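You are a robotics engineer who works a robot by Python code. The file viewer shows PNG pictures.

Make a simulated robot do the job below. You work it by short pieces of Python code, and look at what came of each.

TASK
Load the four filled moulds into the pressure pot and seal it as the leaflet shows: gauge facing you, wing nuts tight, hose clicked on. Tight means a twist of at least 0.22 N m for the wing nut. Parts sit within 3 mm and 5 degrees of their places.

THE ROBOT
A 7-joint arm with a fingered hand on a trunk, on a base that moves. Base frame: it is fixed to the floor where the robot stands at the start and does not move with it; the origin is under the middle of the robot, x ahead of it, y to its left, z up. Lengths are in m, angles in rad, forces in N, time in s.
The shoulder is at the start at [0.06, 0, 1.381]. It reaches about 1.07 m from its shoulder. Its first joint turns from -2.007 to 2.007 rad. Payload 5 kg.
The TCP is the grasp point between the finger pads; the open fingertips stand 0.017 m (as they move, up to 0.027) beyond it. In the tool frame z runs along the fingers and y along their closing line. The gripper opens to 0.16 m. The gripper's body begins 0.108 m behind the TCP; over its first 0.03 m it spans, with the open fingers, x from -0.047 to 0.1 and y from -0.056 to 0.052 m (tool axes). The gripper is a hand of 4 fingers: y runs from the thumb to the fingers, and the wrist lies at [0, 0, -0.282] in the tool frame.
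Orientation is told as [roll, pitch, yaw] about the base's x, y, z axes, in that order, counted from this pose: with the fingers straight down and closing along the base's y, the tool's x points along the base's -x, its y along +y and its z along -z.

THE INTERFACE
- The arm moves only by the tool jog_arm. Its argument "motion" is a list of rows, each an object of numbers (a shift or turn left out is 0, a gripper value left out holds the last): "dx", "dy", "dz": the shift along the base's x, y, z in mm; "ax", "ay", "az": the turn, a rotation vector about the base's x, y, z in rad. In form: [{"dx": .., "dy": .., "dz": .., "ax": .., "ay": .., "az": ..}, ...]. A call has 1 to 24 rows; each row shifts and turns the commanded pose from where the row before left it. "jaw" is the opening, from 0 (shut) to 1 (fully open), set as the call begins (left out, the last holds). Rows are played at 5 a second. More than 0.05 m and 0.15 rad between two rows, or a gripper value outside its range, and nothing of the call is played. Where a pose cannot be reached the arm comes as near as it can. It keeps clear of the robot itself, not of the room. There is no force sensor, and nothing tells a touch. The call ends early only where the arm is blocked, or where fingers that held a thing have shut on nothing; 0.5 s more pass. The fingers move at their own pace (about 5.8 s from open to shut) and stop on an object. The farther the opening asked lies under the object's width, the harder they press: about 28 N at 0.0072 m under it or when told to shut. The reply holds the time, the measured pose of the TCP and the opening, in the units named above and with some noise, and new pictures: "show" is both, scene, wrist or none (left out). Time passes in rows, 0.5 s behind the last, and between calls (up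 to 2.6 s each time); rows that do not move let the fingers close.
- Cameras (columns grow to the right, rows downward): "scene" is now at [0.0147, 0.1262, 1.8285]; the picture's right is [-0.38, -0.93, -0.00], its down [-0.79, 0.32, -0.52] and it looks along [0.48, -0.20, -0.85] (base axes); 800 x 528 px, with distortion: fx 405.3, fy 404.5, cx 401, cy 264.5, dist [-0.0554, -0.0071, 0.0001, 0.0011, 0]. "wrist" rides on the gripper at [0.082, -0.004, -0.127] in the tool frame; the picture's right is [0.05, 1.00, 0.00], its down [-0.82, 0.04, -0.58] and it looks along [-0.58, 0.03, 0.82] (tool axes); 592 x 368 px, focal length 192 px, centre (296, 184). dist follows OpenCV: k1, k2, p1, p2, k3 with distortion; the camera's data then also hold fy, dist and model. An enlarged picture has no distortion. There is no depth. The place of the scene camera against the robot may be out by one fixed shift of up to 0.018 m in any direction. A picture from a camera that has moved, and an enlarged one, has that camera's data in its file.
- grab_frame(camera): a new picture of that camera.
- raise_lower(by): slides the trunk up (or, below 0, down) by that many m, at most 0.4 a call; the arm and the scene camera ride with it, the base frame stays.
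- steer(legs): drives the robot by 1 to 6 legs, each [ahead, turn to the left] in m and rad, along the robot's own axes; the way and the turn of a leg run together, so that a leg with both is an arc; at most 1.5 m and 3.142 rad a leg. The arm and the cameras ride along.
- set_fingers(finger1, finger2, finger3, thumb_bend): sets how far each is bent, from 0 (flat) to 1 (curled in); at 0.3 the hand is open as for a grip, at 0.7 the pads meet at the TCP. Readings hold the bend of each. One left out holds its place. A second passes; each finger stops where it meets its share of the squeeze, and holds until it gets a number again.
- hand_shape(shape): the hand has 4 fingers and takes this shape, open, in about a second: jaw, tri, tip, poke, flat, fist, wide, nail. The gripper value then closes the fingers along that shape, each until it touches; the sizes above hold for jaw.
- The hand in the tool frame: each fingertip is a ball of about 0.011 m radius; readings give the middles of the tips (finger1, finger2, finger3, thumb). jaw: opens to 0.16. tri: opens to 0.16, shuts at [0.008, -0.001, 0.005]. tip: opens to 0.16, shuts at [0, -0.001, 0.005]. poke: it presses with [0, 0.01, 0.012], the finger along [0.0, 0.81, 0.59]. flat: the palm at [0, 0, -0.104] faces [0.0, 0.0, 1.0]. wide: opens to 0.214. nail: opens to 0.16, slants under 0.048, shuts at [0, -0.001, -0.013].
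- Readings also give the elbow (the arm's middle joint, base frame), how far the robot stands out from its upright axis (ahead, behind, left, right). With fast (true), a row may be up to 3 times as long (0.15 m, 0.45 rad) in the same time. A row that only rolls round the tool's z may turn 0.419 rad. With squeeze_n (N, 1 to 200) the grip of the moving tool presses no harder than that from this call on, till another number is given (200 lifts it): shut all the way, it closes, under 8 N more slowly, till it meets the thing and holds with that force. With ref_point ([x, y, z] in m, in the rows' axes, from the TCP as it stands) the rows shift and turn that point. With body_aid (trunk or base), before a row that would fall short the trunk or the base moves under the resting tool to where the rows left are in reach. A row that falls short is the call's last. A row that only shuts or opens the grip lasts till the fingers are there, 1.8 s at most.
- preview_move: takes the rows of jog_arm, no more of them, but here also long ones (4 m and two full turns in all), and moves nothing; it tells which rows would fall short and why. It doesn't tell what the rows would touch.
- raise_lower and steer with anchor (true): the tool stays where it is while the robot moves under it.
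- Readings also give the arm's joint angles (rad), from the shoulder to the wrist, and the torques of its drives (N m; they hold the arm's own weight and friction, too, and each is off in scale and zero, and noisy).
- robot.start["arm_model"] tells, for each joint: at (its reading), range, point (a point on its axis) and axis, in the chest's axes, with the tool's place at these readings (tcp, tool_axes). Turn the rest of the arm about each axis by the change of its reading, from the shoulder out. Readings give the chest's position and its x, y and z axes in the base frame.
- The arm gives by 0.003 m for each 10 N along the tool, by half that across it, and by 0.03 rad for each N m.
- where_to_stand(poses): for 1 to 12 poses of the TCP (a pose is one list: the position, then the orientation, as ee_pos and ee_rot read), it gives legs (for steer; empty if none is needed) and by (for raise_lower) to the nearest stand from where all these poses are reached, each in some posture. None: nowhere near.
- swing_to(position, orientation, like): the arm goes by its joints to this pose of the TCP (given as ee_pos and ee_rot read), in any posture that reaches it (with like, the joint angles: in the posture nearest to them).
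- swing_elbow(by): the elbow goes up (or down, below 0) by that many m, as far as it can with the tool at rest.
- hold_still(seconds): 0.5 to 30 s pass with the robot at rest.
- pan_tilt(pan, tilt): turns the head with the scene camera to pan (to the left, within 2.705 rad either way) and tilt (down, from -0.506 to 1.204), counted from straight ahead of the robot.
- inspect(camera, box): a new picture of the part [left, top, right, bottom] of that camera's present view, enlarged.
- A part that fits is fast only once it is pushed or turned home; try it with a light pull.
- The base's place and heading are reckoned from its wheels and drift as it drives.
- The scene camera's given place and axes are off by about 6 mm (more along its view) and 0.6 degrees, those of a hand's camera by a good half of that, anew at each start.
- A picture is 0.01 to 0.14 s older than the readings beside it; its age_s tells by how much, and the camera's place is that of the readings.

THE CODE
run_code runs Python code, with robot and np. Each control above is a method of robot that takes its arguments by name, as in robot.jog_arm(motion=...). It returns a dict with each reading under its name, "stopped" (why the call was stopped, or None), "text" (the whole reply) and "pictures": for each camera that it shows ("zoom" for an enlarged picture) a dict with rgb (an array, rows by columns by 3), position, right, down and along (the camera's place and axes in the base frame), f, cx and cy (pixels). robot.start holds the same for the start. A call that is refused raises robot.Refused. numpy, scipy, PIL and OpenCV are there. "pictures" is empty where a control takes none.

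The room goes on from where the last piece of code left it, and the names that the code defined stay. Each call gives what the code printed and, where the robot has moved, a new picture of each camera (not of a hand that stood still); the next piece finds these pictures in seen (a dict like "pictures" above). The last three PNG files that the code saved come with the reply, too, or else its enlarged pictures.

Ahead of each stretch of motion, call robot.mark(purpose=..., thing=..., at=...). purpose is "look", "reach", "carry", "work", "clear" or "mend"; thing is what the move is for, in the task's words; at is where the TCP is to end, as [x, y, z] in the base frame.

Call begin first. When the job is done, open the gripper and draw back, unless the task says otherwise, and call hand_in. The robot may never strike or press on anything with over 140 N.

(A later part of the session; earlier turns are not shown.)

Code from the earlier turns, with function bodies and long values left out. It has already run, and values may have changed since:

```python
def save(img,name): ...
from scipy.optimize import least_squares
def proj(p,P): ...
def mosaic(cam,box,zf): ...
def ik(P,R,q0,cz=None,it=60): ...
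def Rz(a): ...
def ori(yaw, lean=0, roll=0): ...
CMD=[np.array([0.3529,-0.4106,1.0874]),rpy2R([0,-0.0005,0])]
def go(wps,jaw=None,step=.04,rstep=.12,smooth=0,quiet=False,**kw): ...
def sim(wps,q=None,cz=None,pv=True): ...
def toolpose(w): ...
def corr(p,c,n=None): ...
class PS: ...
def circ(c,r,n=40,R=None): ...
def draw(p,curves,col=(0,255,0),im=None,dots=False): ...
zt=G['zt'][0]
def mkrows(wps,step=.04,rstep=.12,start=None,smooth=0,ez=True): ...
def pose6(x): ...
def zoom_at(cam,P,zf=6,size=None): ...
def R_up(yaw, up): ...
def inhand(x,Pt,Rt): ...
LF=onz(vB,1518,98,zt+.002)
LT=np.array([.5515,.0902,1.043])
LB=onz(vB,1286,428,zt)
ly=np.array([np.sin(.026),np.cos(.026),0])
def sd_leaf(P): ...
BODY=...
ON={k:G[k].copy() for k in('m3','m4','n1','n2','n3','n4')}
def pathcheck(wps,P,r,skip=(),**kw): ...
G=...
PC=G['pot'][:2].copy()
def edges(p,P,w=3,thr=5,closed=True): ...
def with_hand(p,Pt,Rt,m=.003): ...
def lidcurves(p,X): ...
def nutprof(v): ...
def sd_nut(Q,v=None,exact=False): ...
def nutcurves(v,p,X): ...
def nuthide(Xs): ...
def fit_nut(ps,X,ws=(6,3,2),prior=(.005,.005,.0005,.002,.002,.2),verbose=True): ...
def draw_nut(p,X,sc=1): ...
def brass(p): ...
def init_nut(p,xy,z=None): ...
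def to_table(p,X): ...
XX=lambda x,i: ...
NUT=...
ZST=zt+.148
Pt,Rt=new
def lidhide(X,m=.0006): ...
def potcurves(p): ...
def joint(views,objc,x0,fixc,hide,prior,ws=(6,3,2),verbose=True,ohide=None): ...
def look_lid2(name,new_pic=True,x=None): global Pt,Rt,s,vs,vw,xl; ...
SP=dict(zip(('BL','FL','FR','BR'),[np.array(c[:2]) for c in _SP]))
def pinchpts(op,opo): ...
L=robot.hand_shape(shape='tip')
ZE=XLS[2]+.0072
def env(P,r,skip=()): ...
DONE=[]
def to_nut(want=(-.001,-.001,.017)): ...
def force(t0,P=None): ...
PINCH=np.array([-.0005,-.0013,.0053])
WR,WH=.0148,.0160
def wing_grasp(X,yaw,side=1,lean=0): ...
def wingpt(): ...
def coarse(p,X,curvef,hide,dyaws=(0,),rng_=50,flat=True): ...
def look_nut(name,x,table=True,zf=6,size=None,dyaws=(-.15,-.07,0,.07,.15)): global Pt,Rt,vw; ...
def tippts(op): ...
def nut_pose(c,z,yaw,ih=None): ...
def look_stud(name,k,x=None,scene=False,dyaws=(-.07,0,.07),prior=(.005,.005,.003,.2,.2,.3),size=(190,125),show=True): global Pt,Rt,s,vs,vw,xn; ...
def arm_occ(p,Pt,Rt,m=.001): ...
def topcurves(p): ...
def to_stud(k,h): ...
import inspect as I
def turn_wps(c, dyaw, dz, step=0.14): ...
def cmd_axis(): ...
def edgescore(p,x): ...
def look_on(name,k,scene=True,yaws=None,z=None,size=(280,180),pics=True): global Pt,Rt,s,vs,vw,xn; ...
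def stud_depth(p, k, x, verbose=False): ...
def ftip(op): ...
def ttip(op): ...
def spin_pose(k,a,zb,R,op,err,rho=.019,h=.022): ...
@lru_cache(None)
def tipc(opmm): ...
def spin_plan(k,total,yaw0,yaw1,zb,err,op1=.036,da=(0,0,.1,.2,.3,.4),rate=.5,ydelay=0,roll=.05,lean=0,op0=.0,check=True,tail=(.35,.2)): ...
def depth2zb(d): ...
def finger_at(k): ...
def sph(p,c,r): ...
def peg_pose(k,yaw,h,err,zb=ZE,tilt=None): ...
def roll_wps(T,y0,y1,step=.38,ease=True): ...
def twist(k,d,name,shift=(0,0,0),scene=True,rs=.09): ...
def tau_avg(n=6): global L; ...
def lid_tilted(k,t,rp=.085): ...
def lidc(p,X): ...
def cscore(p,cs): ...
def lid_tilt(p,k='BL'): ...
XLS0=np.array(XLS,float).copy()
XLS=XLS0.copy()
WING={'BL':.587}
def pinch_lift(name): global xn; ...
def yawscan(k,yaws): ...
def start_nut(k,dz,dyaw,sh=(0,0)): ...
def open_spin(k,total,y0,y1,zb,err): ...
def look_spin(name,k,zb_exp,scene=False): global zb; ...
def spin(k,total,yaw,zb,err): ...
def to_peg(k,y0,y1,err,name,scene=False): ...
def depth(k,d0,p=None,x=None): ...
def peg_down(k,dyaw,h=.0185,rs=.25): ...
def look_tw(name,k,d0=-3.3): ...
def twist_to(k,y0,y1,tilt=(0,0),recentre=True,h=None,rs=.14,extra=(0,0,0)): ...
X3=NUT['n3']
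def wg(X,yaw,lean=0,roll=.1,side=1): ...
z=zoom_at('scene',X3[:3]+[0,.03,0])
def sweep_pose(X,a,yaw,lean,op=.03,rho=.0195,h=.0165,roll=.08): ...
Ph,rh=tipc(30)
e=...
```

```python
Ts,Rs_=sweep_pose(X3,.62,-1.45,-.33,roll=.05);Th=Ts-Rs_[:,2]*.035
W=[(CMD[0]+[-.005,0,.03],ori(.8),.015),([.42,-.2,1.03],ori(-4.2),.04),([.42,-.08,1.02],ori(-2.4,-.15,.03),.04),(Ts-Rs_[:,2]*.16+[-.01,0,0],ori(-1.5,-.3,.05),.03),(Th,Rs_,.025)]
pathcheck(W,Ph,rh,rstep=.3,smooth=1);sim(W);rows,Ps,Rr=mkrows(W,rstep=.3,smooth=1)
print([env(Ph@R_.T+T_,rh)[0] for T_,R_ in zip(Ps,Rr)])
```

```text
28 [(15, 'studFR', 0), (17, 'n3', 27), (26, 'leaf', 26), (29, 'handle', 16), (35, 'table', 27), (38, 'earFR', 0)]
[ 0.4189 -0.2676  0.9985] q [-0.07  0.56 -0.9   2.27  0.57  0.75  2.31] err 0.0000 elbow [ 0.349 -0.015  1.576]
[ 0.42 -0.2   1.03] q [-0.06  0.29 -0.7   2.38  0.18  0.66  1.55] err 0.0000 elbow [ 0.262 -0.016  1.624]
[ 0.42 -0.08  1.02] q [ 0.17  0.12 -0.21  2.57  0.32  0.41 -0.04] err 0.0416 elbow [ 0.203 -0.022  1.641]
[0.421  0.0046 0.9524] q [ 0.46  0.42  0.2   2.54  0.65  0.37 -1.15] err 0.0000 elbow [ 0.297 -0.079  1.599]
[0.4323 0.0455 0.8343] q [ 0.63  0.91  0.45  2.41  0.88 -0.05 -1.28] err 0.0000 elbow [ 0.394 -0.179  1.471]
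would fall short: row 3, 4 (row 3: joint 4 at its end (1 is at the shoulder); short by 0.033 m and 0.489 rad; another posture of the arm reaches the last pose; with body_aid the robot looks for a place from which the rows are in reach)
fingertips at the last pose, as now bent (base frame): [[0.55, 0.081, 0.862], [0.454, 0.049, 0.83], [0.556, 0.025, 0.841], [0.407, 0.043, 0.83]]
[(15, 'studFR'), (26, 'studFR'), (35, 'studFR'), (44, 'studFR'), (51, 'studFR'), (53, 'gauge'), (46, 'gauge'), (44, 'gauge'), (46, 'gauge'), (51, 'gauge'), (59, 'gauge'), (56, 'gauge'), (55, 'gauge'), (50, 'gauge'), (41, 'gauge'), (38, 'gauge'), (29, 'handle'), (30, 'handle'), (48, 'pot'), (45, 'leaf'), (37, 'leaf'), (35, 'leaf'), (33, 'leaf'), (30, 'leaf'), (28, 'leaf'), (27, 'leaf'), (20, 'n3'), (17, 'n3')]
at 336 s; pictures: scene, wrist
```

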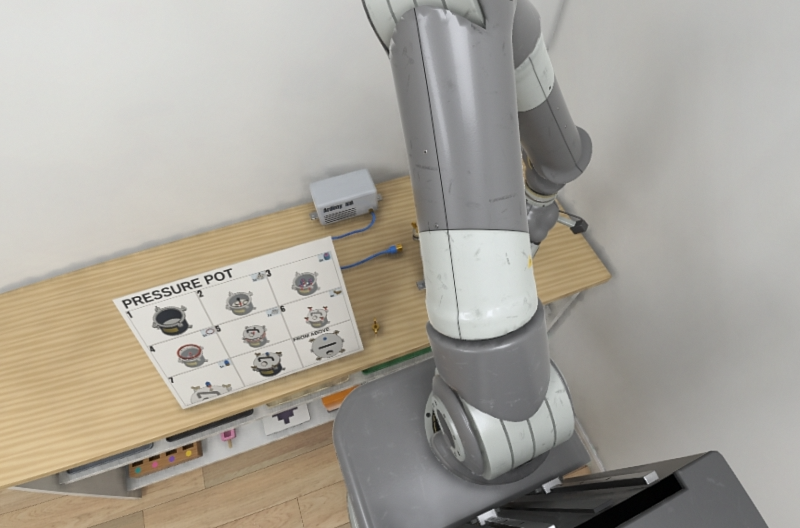

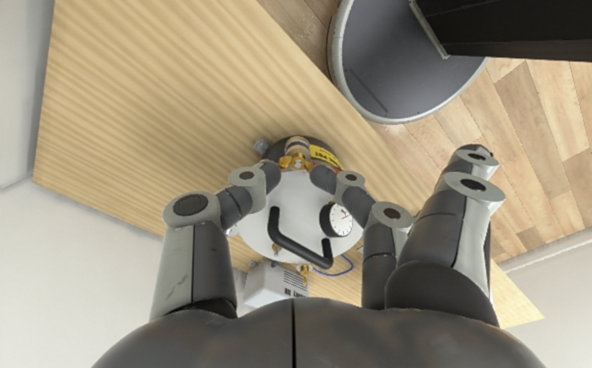

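```python
W=[(CMD[0]+[.003,0,.03],ori(.8),.015),([.455,-.2,1.035],ori(-4.2),.04),([.47,-.09,1.03],ori(-2.4,-.05,.0),.04),([.445,-.005,.965],ori(-1.5,-.22,.0),.03),(Ts-Rs_[:,2]*.08,ori(-1.45,-.31,.04),.025),(Th,Rs_,.02)]
pathcheck(W,Ph,rh,rstep=.3,smooth=1);Te,Re=sweep_pose(X3,-.8,-1.45,-.2,roll=.05);sim(W+[(Ts,Rs_),(Te,Re),wg(X3,-1.45,-.15)]);rows,Ps,Rr=mkrows(W,rstep=.3,smooth=1)
q=L['joint angles']
for T_,R_ in zip(Ps,Rr): q,e=ik(T_,R_,q,None);print(env(Ph@R_.T+T_,rh)[0],q.round(2),round(e,4))
```

```text
29 [(15, 'studFR', 0), (17, 'n3', 28), (26, 'leaf', 26), (35, 'handle', 16), (35, 'table', 28), (38, 'earFR', 0)]
[ 0.4269 -0.2676  0.9985] q [-0.07  0.57 -0.9   2.25  0.57  0.77  2.33] err 0.0000 elbow [ 0.352 -0.014  1.574]
[ 0.455 -0.2    1.035] q [-0.08  0.34 -0.67  2.29  0.18  0.71  1.57] err 0.0000 elbow [ 0.279 -0.012  1.617]
[ 0.47 -0.09  1.03] q [ 0.07  0.22 -0.22  2.4   0.04  0.59  0.22] err 0.0000 elbow [ 0.242 -0.018  1.631]
[ 0.445 -0.005  0.965] q [ 0.38  0.4   0.19  2.46  0.27  0.44 -0.75] err 0.0000 elbow [ 0.295 -0.061  1.604]
[0.4318 0.0308 0.8768] q [ 0.58  0.73  0.4   2.46  0.47  0.1  -0.9 ] err 0.0000 elbow [ 0.368 -0.144  1.525]
[0.4323 0.0455 0.8343] q [ 0.61  0.9   0.43  2.41  0.48 -0.04 -0.89] err 0.0000 elbow [ 0.397 -0.173  1.474]
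[0.4327 0.057  0.8012] q [ 0.59  1.02  0.43  2.37  0.5  -0.12 -0.88] err 0.0000 elbow [ 0.418 -0.181  1.435]
[0.4303 0.0322 0.8014] q [ 0.48  0.96  0.36  2.4   0.57 -0.21 -0.83] err 0.0000 elbow [ 0.426 -0.144  1.454]
[0.4453 0.0354 0.8017] q [ 0.45  0.96  0.38  2.41  0.61 -0.31 -0.78] err 0.0000 elbow [ 0.43  -0.135  1.454]
every row is in reach
fingertips at the last pose, as now bent (base frame): [[0.561, 0.075, 0.83], [0.468, 0.038, 0.798], [0.568, 0.016, 0.82], [0.421, 0.032, 0.796]]
(15, 'studFR') [-0.03  0.65 -0.85  2.26  0.7   0.72  2.38] 0.0
(25, 'studFR') [-0.05  0.62 -0.87  2.26  0.66  0.74  2.36] 0.0
(35, 'studFR') [-0.06  0.6  -0.88  2.25  0.61  0.75  2.34] 0.0
(44, 'studFR') [-0.08  0.57 -0.9   2.25  0.57  0.76  2.33] 0.0
(52, 'studFR') [-0.08  0.52 -0.86  2.26  0.49  0.74  2.18] 0.0
(48, 'handle') [-0.08  0.47 -0.82  2.27  0.41  0.72  2.03] 0.0
(49, 'handle') [-0.08  0.42 -0.77  2.28  0.33  0.71  1.88] 0.0
(52, 'gauge') [-0.08  0.38 -0.72  2.29  0.25  0.71  1.73] 0.0
(55, 'gauge') [-0.07  0.34 -0.67  2.29  0.19  0.71  1.57] 0.0
(54, 'gauge') [-0.06  0.31 -0.61  2.31  0.15  0.68  1.4 ] 0.0
(51, 'gauge') [-0.04  0.28 -0.54  2.33  0.12  0.66  1.21] 0.0
(50, 'gauge') [-0.01  0.26 -0.48  2.35  0.1   0.64  1.02] 0.0
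(53, 'gauge') [ 0.01  0.25 -0.41  2.37  0.08  0.62  0.83] 0.0
(54, 'handle') [ 0.03  0.24 -0.35  2.38  0.06  0.61  0.63] 0.0
(54, 'handle') [ 0.06  0.23 -0.28  2.39  0.05  0.6   0.43] 0.0
(47, 'handle') [ 0.08  0.23 -0.21  2.41  0.05  0.57  0.23] 0.0
(35, 'handle') [ 0.16  0.25 -0.12  2.43  0.13  0.54 -0.05] 0.0
(36, 'handle') [ 0.24  0.29 -0.02  2.45  0.21  0.5  -0.31] 0.0
(43, 'studBL') [ 0.31  0.34  0.09  2.46  0.26  0.47 -0.55] 0.0
(56, 'leaf') [ 0.38  0.4   0.18  2.45  0.27  0.44 -0.76] 0.0
(47, 'leaf') [ 0.42  0.47  0.24  2.46  0.35  0.36 -0.8 ] 0.0
(41, 'leaf') [ 0.48  0.55  0.3   2.47  0.4   0.27 -0.84] 0.0
(35, 'leaf') [ 0.53  0.64  0.35  2.46  0.44  0.18 -0.87] 0.0
(31, 'leaf') [ 0.58  0.73  0.4   2.45  0.46  0.11 -0.89] 0.0
(29, 'leaf') [ 0.59  0.79  0.41  2.44  0.47  0.05 -0.89] 0.0
(28, 'leaf') [ 0.6   0.84  0.42  2.43  0.48  0.01 -0.89] 0.0
(24, 'n3') [ 0.61  0.87  0.43  2.42  0.48 -0.02 -0.89] 0.0
(19, 'n3') [ 0.61  0.89  0.43  2.42  0.48 -0.03 -0.89] 0.0
(17, 'n3') [ 0.61  0.9   0.43  2.41  0.48 -0.04 -0.89] 0.0
at 336 s; pictures: scene, wrist
```

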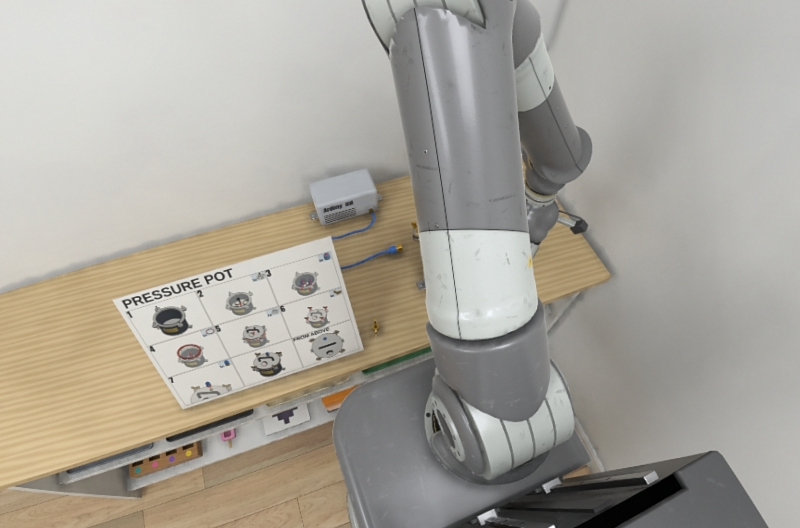

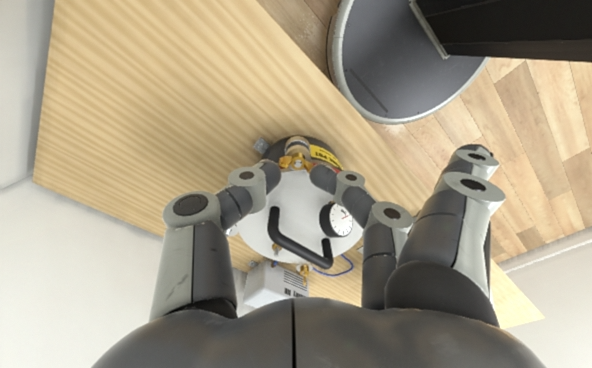

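```python
robot.mark(purpose='reach',thing='wing nut',at=Ts.tolist())
W[2]=([.47,-.09,1.03],ori(-2.1,-.05,.0),.04)
if go(W[:3],jaw=.03/.16,rstep=.28,smooth=1,fast=True): go(W[3:],rstep=.14,smooth=1)
xn=look_nut('n3h',X3)
z=zoom_at('scene',[.47,.06,.9],3);save(z['rgb'],'b.png')
```

```text
t 340.0 stop None pos [0.4691, -0.0923, 1.0316] rot [0.003, 0.048, -2.099] w 0.031 | cmd [ 0.47 -0.09  1.03] [ 0.    0.05 -2.1 ]
  q [0.131, 0.22, -0.171, 2.389, 0.005, 0.613, -0.066] tau [0.33, -15.67, 2.3, -5.9, 0.58, -0.23, 0.2] elbow [0.2408, -0.022, 1.6294] chest 1.2619
  tips [[0.0302, 0.1247, -0.0139], [0.0002, 0.0264, 0.005], [-0.0303, 0.1237, -0.0127], [-0.0005, -0.0274, 0.0046]] [0.02, 0.62, 0.02, 0.62]
t 343.1 stop None pos [0.4331, 0.0444, 0.8357] rot [0.043, 0.331, -1.453] w 0.031 | cmd [0.4323 0.0455 0.8343] [ 0.05  0.33 -1.45]
  q [0.602, 0.894, 0.426, 2.412, 0.485, -0.024, -0.894] tau [0.17, -19.51, 9.61, 2.75, 0.26, 0.07, 0.14] elbow [0.3987, -0.1721, 1.475] chest 1.2619
  tips [[0.0302, 0.1247, -0.0139], [0.0002, 0.0264, 0.005], [-0.0303, 0.1237, -0.0127], [-0.0005, -0.0274, 0.0046]] [0.02, 0.62, 0.02, 0.62]
nut [ 0.4423  0.0496  0.7794  0.0024  0.0021 -0.2893] 98 67 sd [0.0001 0.0001 0.0005 0.0037 0.0047 0.0024]
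err [ 0.0017 -0.0018  0.0001] nut base in tool [-0.0132  0.0066  0.054 ] up [ 0.3206  0.0425 -0.9462] delta -1.163
at 343 s; pictures: scene, wrist, a.png, b.png
```

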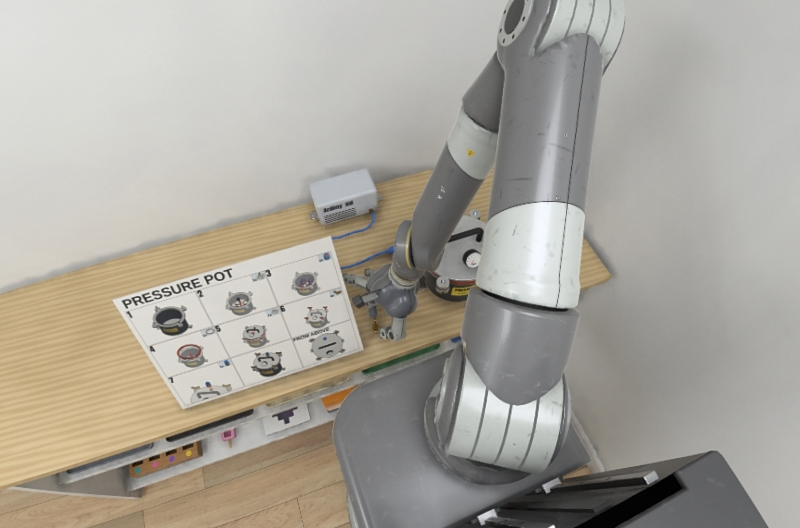

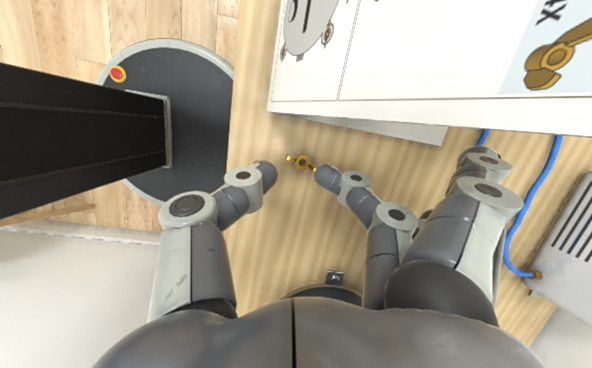

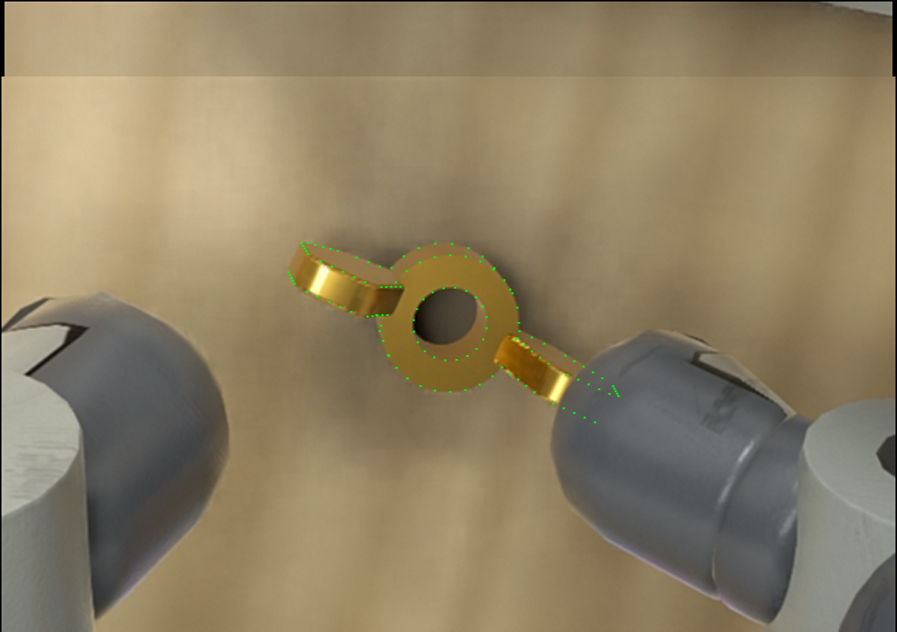

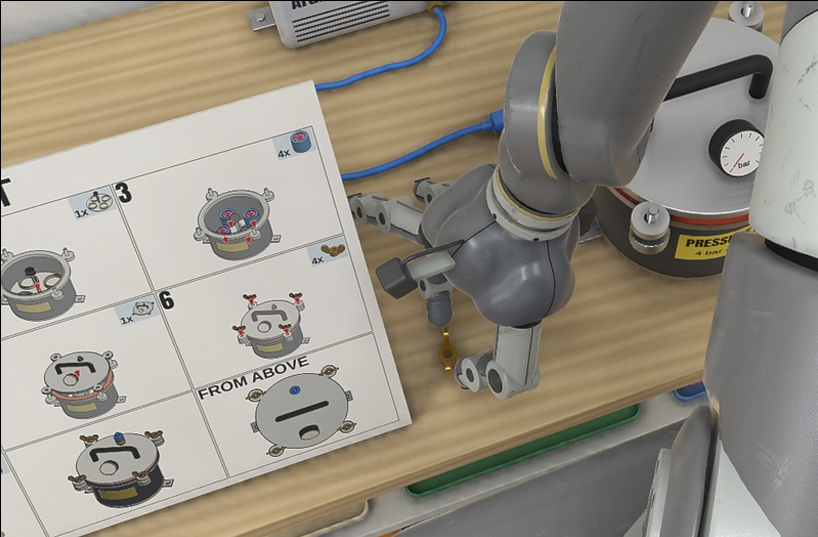

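```python
w=corr(mosaic('wrist',(250,0,592,180),3),G['cw']);z=zoom_at('scene',[.47,.09,.9],4,(110,150))
def linefit(v): return np.linspace(LF+[v[0],v[1],0],LT+[v[2],v[3],0],80)
v=np.zeros(4)
for ww in(14,8,4):
    E=[(p,)+edges(p,linefit(v),ww,8) for p in(w,z)]
    v=least_squares(lambda v:np.r_[np.concatenate([((proj(p,linefit(v))-U)*N).sum(1)[ok] for p,ok,U,N in E]),v/.004],v,loss='cauchy',x_scale=.001).x
print(v);save(draw(w,[linefit(v),linefit(v*0)[::3]],(255,0,0),dots=True),'a.png');save(draw(z,[linefit(v)],(255,0,0),dots=True),'b.png')
LF0,LT0=LF.copy(),LT.copy();LF=LF+[v[0],v[1],0];LT=LT+[v[2],v[3],0]
print(env(Ph@Rs_.T+Ts,rh,('n3',))[:4])
```

```text
[ 0.0072 -0.0045  0.0049 -0.0006]
[(2, 'table'), (16, 'leaf'), (38, 'earFL'), (43, 'studFL')]
at 343 s; pictures: a.png, b.png
```

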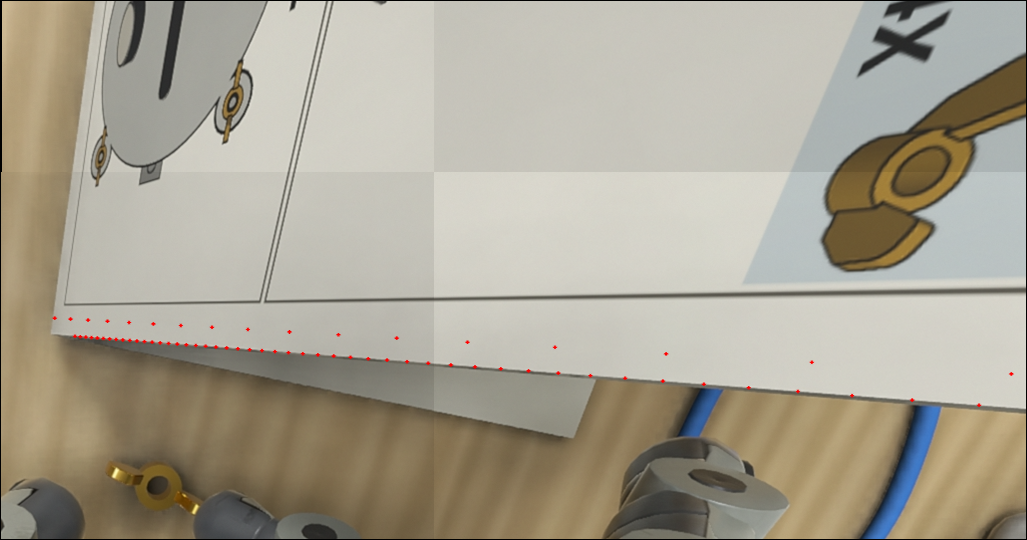

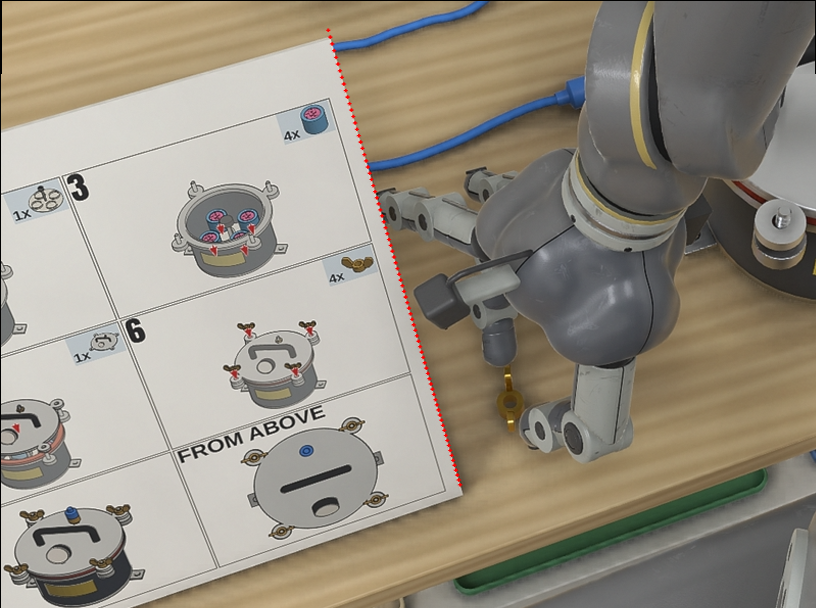

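```python
e3=Pt-CMD[0];e3[2]=-.0005;Xs=xn.copy()
A=np.linspace(.62,-.72,9);LN=np.linspace(-.33,-.17,9)
W=[(T-e3,R) for T,R in [sweep_pose(Xs,a,-1.45,l,roll=.05) for a,l in zip(A,LN)]]
W=[(W[0][0]+[0,-.002,.014],None,.008),(W[0][0],None,.005)]+W[1:]
pathcheck(W,Ph,rh,skip=('n3',),step=1)
robot.mark(purpose='reach',thing='wing nut',at=W[-1][0].tolist())
go(W,step=1)
x=Xs.copy();x[5]=-1.37;xn=look_nut('n3s',x,dyaws=np.arange(-.3,.5,.07));print(wingpt())
```

```text
15 [(2, 'table', 6), (15, 'leaf', 3), (39, 'earFL', 6), (45, 'studFL', 5), (54, 'pot', 6), (62, 'hose', 8)]
t 346.3 stop None pos [0.4303, 0.035, 0.8028] rot [0.05, 0.176, -1.448] w 0.0309 | cmd [0.4293 0.0346 0.8019] [ 0.05  0.17 -1.45]
  q [0.438, 0.942, 0.349, 2.414, 0.583, -0.227, -0.805] tau [-0.67, -20.6, 7.88, 2.78, 0.2, 0.11, 0.21] elbow [0.4318, -0.1286, 1.4581] chest 1.2619
  tips [[0.0302, 0.1247, -0.0139], [0.0002, 0.0264, 0.005], [-0.0303, 0.1237, -0.0127], [-0.0005, -0.0274, 0.0046]] [0.02, 0.62, 0.02, 0.62]
nut [ 0.4402  0.041   0.78    0.0001  0.0025 -1.1669] 105 71 sd [0.0001 0.0001 0.0004 0.0025 0.003  0.0015]
err [ 0.0008 -0.0005  0.0004] nut base in tool [0.0017 0.0097 0.0235] up [ 0.1747  0.0511 -0.9833] delta -0.28
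[-0.009   0.016   0.0002]
at 346 s; pictures: scene, wrist, a.png
```

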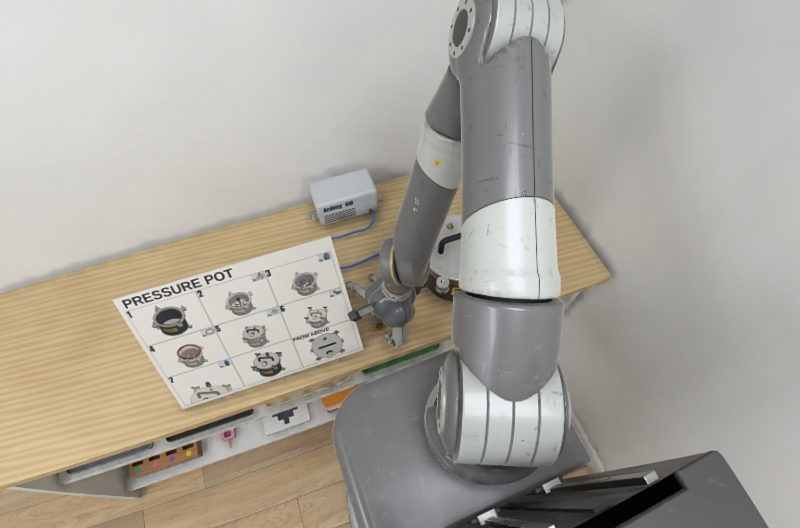

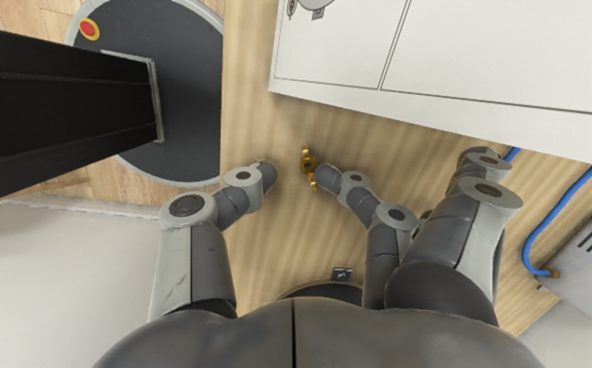

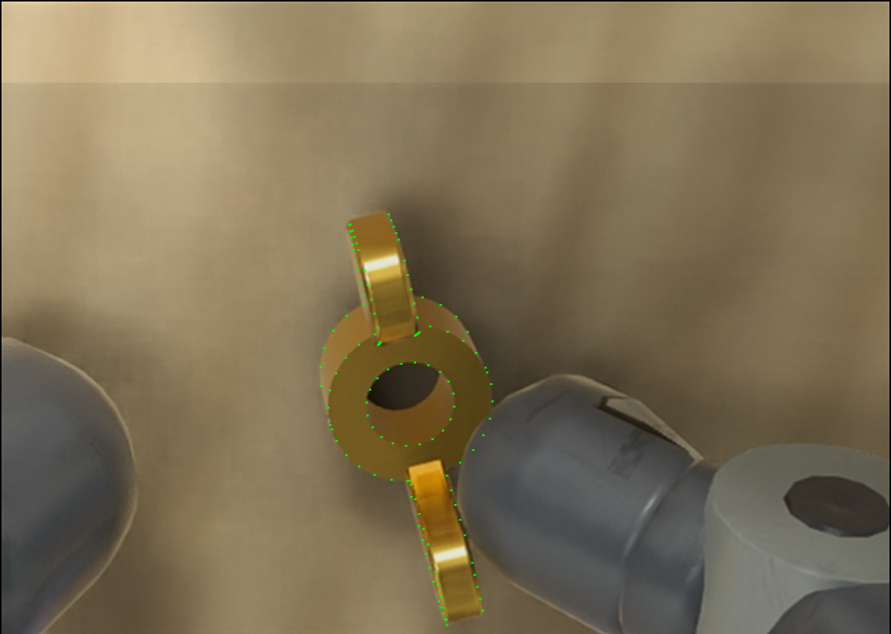

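```python
Xs=xn.copy();e3=Pt-CMD[0];P2,r2=tipc(16)
for lean in(-.2,-.16,-.12,-.08): T,R=wg(Xs,Xs[5],lean);print(lean,env(P2@R.T+T,r2,('n3',))[:3])
T,R=wg(Xs,Xs[5],-.15);T=T-e3+[0,0,.0004]
W=[(CMD[0]*.5+T*.5+[.002,.001,0],ori(-1.31,-.16,.075),.005),(T,R,.004)]
if pathcheck(W,Ph,rh,skip=('n3','table'))>=12:
    robot.mark(purpose='reach',thing='wing nut',at=T.tolist());go(W,rstep=.07)
    xn=look_nut('n3g',xn);print(wingpt())
```

```text
-0.2 [(2, 'table'), (18, 'leaf'), (37, 'earFL')]
-0.16 [(2, 'table'), (17, 'leaf'), (43, 'earFL')]
-0.12 [(2, 'table'), (15, 'leaf'), (47, 'earFL')]
-0.08 [(2, 'table'), (13, 'leaf'), (52, 'earFL')]
8 [(15, 'leaf', 2), (45, 'earFL', 6), (50, 'studFL', 1), (51, 'pot', 6), (57, 'hose', 5), (76, 'handle', 7)]
t 347.9 stop None pos [0.4459, 0.0262, 0.8032] rot [0.099, 0.15, -1.163] w 0.0309 | cmd [0.446  0.028  0.8014] [ 0.1     0.15   -1.1669]
  q [0.389, 0.923, 0.295, 2.375, 0.435, -0.164, -0.956] tau [-0.75, -19.68, 7.04, 2.14, 0.22, -0.01, 0.29] elbow [0.4302, -0.1146, 1.4638] chest 1.2619
  tips [[0.0302, 0.1247, -0.0139], [0.0002, 0.0264, 0.005], [-0.0303, 0.1237, -0.0127], [0.0002, -0.0273, 0.004]] [0.02, 0.62, 0.02, 0.62]
nut [ 0.4411  0.0405  0.7799 -0.0002  0.0158 -1.1614] 105 69 sd [0.0001 0.0001 0.0004 0.0027 0.0037 0.0017]
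err [ 0.0014 -0.0013  0.0008] nut base in tool [ 0.0117 -0.0027  0.0242] up [ 0.1435  0.1132 -0.9831] delta -0.004
[-0.0002  0.0006  0.0011]
at 348 s; pictures: scene, wrist, a.png
```

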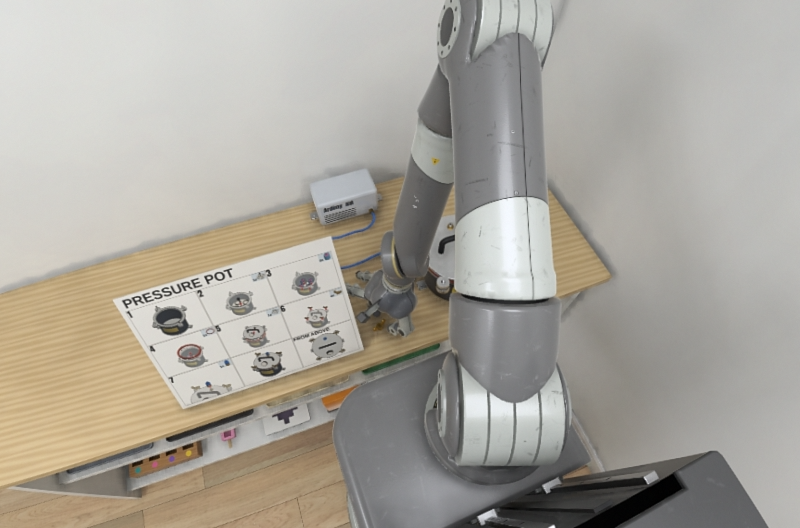

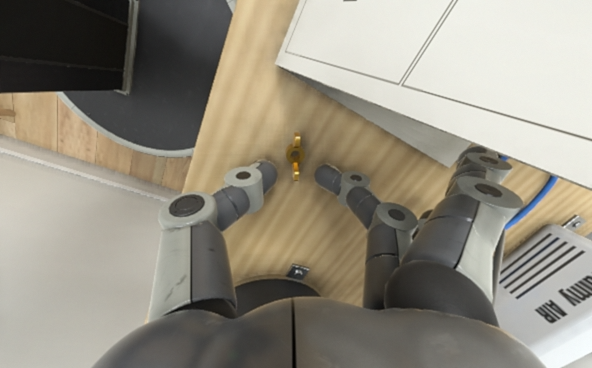

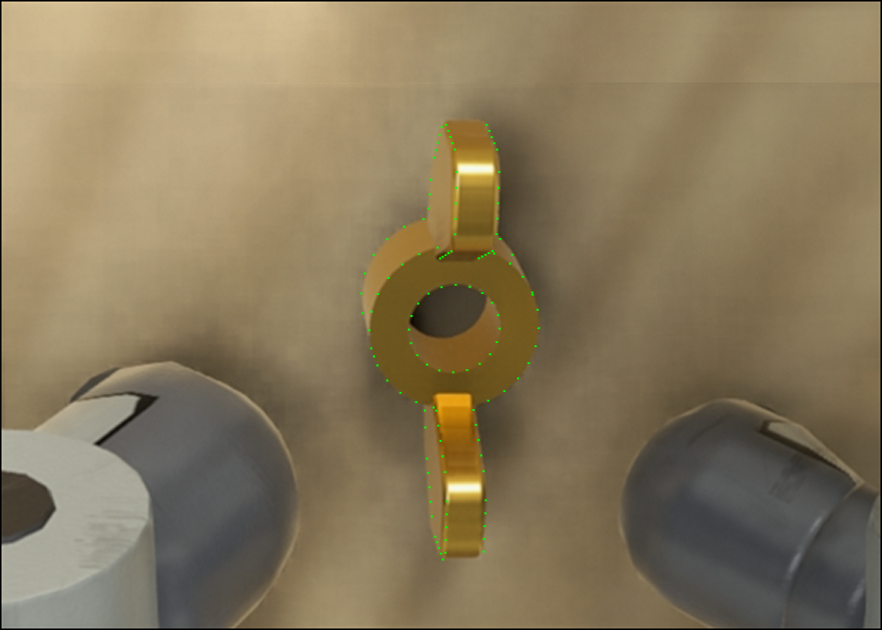

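```python
T=CMD[0]+[0,0,-.0006];go([(T,None)]*9,jaw=0,squeeze_n=7);xn=look_nut('n3c',xn);print(wingpt())
if np.linalg.norm(wingpt())<.003 and L['gripper_width']<.005:
    robot.mark(purpose='carry',thing='wing nut',at=nut_pose(SP['FL'],ZE+.005,-.3)[0].tolist())
    W=[(CMD[0]+[0,-.001,.006],None,.003),(CMD[0]+[0,-.009,.03],None,.008)];pathcheck(W,*tipc(2),skip=('n3','table'));go(W)
    xn=look_nut('n3l',None,table=False);print(wingpt());ihn=inhand(xn,Pt,Rt);Ph,rh=tipc(2)
    for k in('BR','FL'): yawscan(k,np.arange(1.6,-4.7,-.2))
```

```text
t 351.2 stop None pos [0.4452, 0.0275, 0.8015] rot [0.099, 0.15, -1.165] w 0.0003 | cmd [0.446  0.028  0.8008] [ 0.1     0.15   -1.1669]
  q [0.391, 0.929, 0.297, 2.375, 0.435, -0.169, -0.955] tau [-0.22, -20.13, 7.15, 2.11, 0.23, -0.14, 0.27] elbow [0.4311, -0.1146, 1.4639] chest 1.2619
  tips [[0.0294, 0.0954, 0.0037], [0.0, 0.0082, 0.0063], [-0.0297, 0.1054, -0.0005], [-0.0002, -0.0138, 0.004]] [0.27, 0.71, 0.17, 0.69]
nut [ 0.4394  0.0401  0.7794 -0.01    0.0098 -1.1917] 76 62 sd [0.0001 0.0001 0.0004 0.0047 0.0047 0.0025]
err [ 0.0006 -0.0006 -0.0008] nut base in tool [ 0.0113 -0.0039  0.0223] up [ 0.154   0.1114 -0.9818] delta 0.024
[-0.0003 -0.0009 -0.0011]
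8 [(16, 'leaf', 0), (39, 'earFL', 6), (47, 'studFL', 7), (51, 'pot', 0), (57, 'hose', 0), (75, 'handle', 4)]
t 353.1 stop None pos [0.444, 0.0181, 0.8306] rot [0.099, 0.15, -1.165] w 0.0003 | cmd [0.446  0.019  0.8308] [ 0.1     0.15   -1.1669]
  q [0.401, 0.826, 0.288, 2.416, 0.414, -0.094, -0.967] tau [0.22, -19.81, 6.45, 1.67, 0.3, -0.03, 0.12] elbow [0.4108, -0.1123, 1.497] chest 1.2618
  tips [[0.0294, 0.0954, 0.0037], [0.0, 0.0082, 0.0063], [-0.0297, 0.1054, -0.0005], [-0.0002, -0.0138, 0.004]] [0.27, 0.71, 0.17, 0.69]
nut [ 0.4391  0.0315  0.8104 -0.0227  0.0056 -1.189 ] 77 62 sd [0.0001 0.0001 0.0004 0.0047 0.0037 0.0024]
err [0.0001 0.0001 0.0008] nut base in tool [ 0.0109 -0.0039  0.0228] up [ 0.1681  0.1136 -0.9792] delta 0.024
[-0.0005 -0.0009 -0.0007]
BR 1.6:2h 1.4:-8h 1.2:-15h 1.0:-8h 0.8:-12h 0.6:-11h 0.4:3h 0.2:17s 0.0:18n -0.2:22s -0.4:29s -0.6:42s -0.8:60s -1.0:62h -1.2:55h -1.4:46h -1.6:36h -1.8:27h -2.0:17h -2.2:10h -2.4:9h -2.6:13h -2.8:20h -3.0:28h -3.2:29n -3.4:29n -3.6:30n -3.8:34n -4.0:25s -4.2:12s -4.4:11s -4.6:5h
FL 1.6:38h 1.4:29h 1.2:19h 1.0:11h 0.8:8h 0.6:11h 0.4:17h 0.2:10g 0.0:3g -0.2:1g -0.4:4g -0.6:9g -0.8:15g -1.0:15s -1.2:10s -1.4:7h -1.6:0h -1.8:-10h -2.0:-11h -2.2:-11h -2.4:-15h -2.6:-8h -2.8:3g -3.0:-6g -3.2:-5g -3.4:8g -3.6:24g -3.8:40g -4.0:50g -4.2:54g -4.4:51h -4.6:42h
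at 353 s; pictures: scene, wrist, a.png
```

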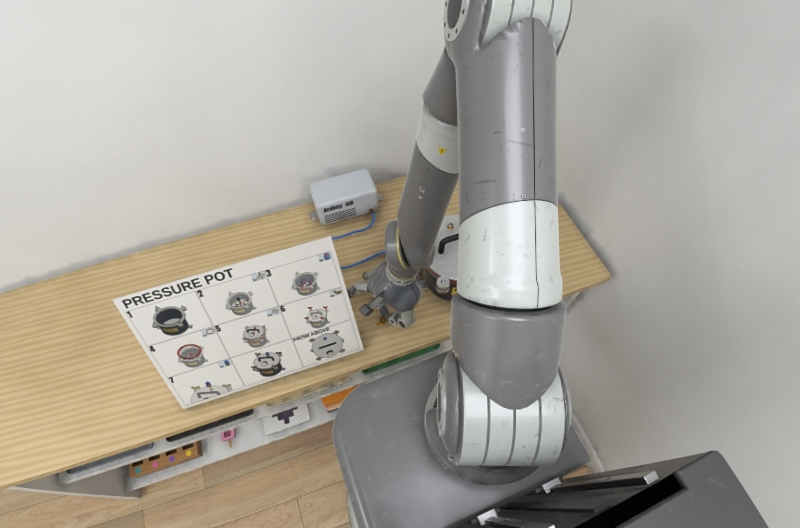

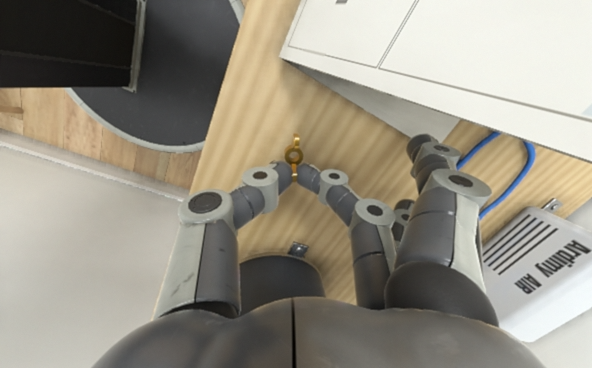

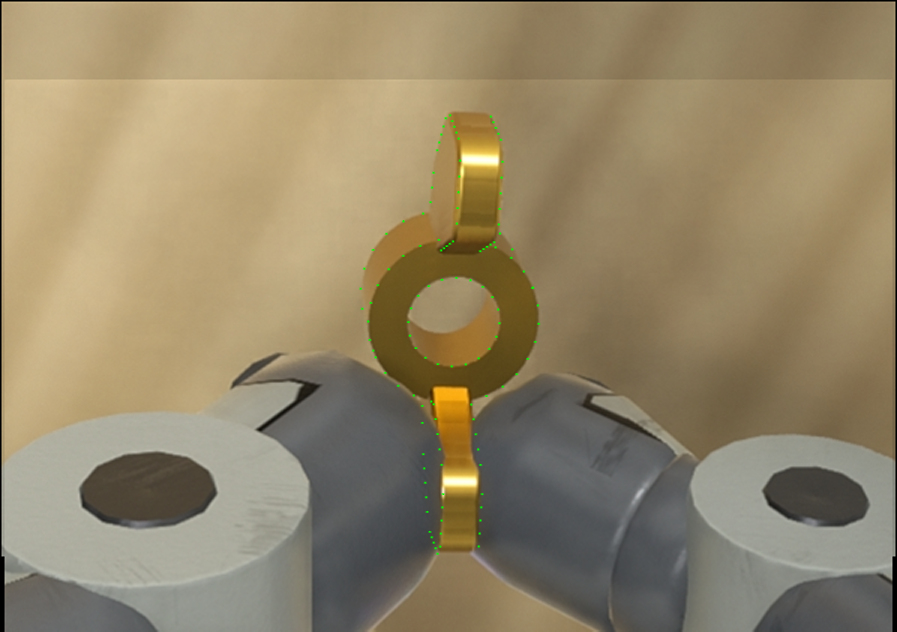

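```python
ON.pop('n3');NUT.pop('n3');ihn=(ihn[0],np.array([.16,.113,-.98]))
T,R=nut_pose(SP['BR'],ZST+.007,-.2)
W=[(CMD[0]+[.002,-.025,.08],None,.025),([.46,-.05,.995],R_up(-.9,ihn[1]),.03),([.52,-.16,1.025],R_up(-.5,ihn[1]),.035),(T+[-.005,-.0,.05],R_up(-.25,ihn[1]),.03),(T,R,.015)]
Pn=np.vstack([Ph,ihn[0]+[0,0,-.01]]);rn=np.r_[rh,.02];sim(W);rows,Ps,Rr=mkrows(W,rstep=.14,smooth=2);q=L['joint angles']
for T_,R_ in zip(Ps,Rr): q,e=ik(T_,R_,q,None);print(env(Pn@R_.T+T_,rn,('studBR',))[:2],q[3].round(2),end=' ')
```

```text
[ 0.448  -0.006   0.9108] q [ 0.41  0.56  0.24  2.47  0.35  0.16 -1.03] err 0.0000 elbow [ 0.342 -0.085  1.57 ]
[ 0.46  -0.05   0.995] q [ 0.51  0.34  0.22  2.39  0.09  0.58 -1.32] err 0.0000 elbow [ 0.269 -0.072  1.614]
[ 0.52  -0.16   1.025] q [ 0.64  0.46  0.21  2.04 -0.21  0.93 -1.79] err 0.0000 elbow [ 0.291 -0.117  1.591]
[ 0.5892 -0.2657  1.0063] q [ 0.69  0.72  0.2   1.63 -0.39  1.16 -2.12] err 0.0000 elbow [ 0.344 -0.176  1.527]
[ 0.5942 -0.2657  0.9563] q [ 0.68  0.82  0.2   1.61 -0.4   1.07 -2.12] err 0.0000 elbow [ 0.365 -0.188  1.499]
every row is in reach
fingertips at the last pose, as now bent (base frame): [[0.584, -0.168, 0.968], [0.595, -0.258, 0.951], [0.645, -0.17, 0.963], [0.591, -0.28, 0.951]]
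[(19, 'table'), (20, 'leaf')] 2.41 [(22, 'leaf'), (39, 'table')] 2.43 [(24, 'leaf'), (52, 'studFL')] 2.45 [(26, 'leaf'), (63, 'studFL')] 2.46 [(30, 'leaf'), (63, 'earFL')] 2.47 [(28, 'leaf'), (59, 'earFL')] 2.46 [(26, 'leaf'), (58, 'earFL')] 2.44 [(27, 'leaf'), (60, 'earFL')] 2.42 [(37, 'leaf'), (61, 'studFL')] 2.38 [(52, 'leaf'), (58, 'studFL')] 2.31 [(41, 'handle'), (62, 'studFL')] 2.22 [(27, 'handle'), (56, 'gauge')] 2.14 [(26, 'handle'), (52, 'gauge')] 2.05 [(27, 'handle'), (55, 'gauge')] 1.97 [(30, 'handle'), (58, 'nipple')] 1.89 [(35, 'handle'), (57, 'nipple')] 1.81 [(43, 'handle'), (62, 'nipple')] 1.73 [(51, 'handle'), (57, 'earBR')] 1.67 [(47, 'earBR'), (48, 'pot')] 1.63 [(35, 'earBR'), (37, 'pot')] 1.62 [(25, 'earBR'), (27, 'pot')] 1.62 [(17, 'earBR'), (20, 'pot')] 1.62 [(13, 'earBR'), (16, 'pot')] 1.61 [(10, 'earBR'), (13, 'pot')] 1.61
at 353 s; pictures: scene, wrist
```

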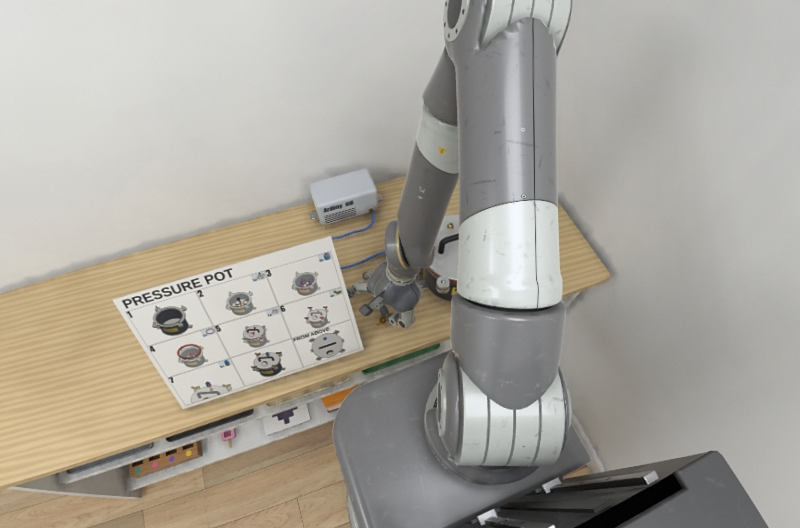

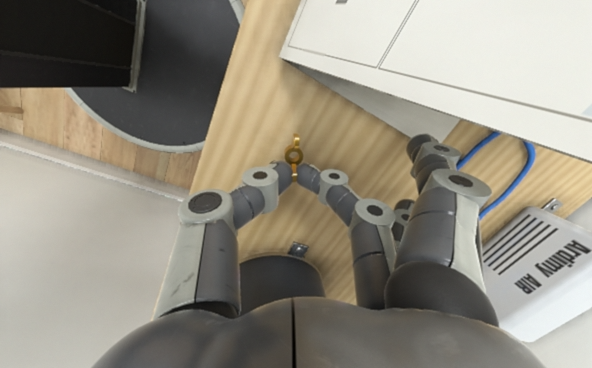

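```python
robot.mark(purpose='carry',thing='wing nut',at=(T-[0,0,.015]).tolist())
go(W,rstep=.14,smooth=2)
def refit_lid():
    ref=robot.grab_frame(camera='wrist')['pictures']['wrist'];z=arm_occ(zoom_at('scene',[*PC,ZE]),*toolpose(ref))
    inv=lambda x,P:(P-x[:3])@pose6(x)[1]
    x,V=joint([z],lambda p,x:[inv(x,c) for c in lidc(p,x)],np.array(XLS),lambda p:[circ([*q,ZST],.003,16) for q in SP.values()],lambda x:(lambda p,P:np.zeros(len(P),bool)),(.002,.002,.0003,.003,.003,.02),ws=(6,3,2))
    print('lid',x,'shift',((x-XLS0)*1000).round(1));save(draw(V[0],lidc(V[0],x),(255,0,0),dots=True),'c.png');return x
XLS=refit_lid()
look_stud('br_a','BR',scene=True,size=(280,180))
```

```text
t 358.0 stop None pos [0.5939, -0.2641, 0.9562] rot [0.117, 0.163, -0.186] w 0.0004 | cmd [ 0.5942 -0.2657  0.9563] [ 0.1147  0.1607 -0.1908]
  q [0.668, 0.81, 0.178, 1.618, -0.38, 1.072, -2.133] tau [0.4, -28.1, 5.78, -7.14, 0.7, 0.17, 0.21] elbow [0.3667, -0.1828, 1.5005] chest 1.2618
  tips [[0.0294, 0.0954, 0.0037], [0.0003, 0.009, 0.0063], [-0.0297, 0.1054, -0.0005], [-0.0002, -0.0138, 0.004]] [0.27, 0.71, 0.17, 0.69]
joint n [(271, 28)] inl 259 sd [0.0002 0.0001 0.0003 0.001  0.0007 0.0005] cams [-0.0001  0.0001  0.0006 -0.     -0.      0.    ]
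lid [ 0.5088 -0.1877  0.9079  0.0006 -0.0012 -0.0243] shift [ 1.5  0.5 -0.   0.6 -1.2  2.5]
joint n [(88, 82), (83, 182)] inl 340 sd [0.0001 0.0001 0.0001 0.004  0.0042 0.0023] cams [-0.0003  0.0002  0.001   0.0005  0.0007 -0.0038  0.0001  0.      0.0001  0.     -0.0001 -0.    ]
err [-0.0004  0.002   0.0006] nut off (mm) vs stud top [-0.03  2.14  6.47] above ear 19.59 tilt [ 0.0018 -0.0058] yaw -0.210 
 in tool [ 0.0103 -0.0038  0.0238] up [ 0.167   0.113  -0.9795] delta 0.021
at 358 s; pictures: scene, wrist, c.png, a.png, b.png
```

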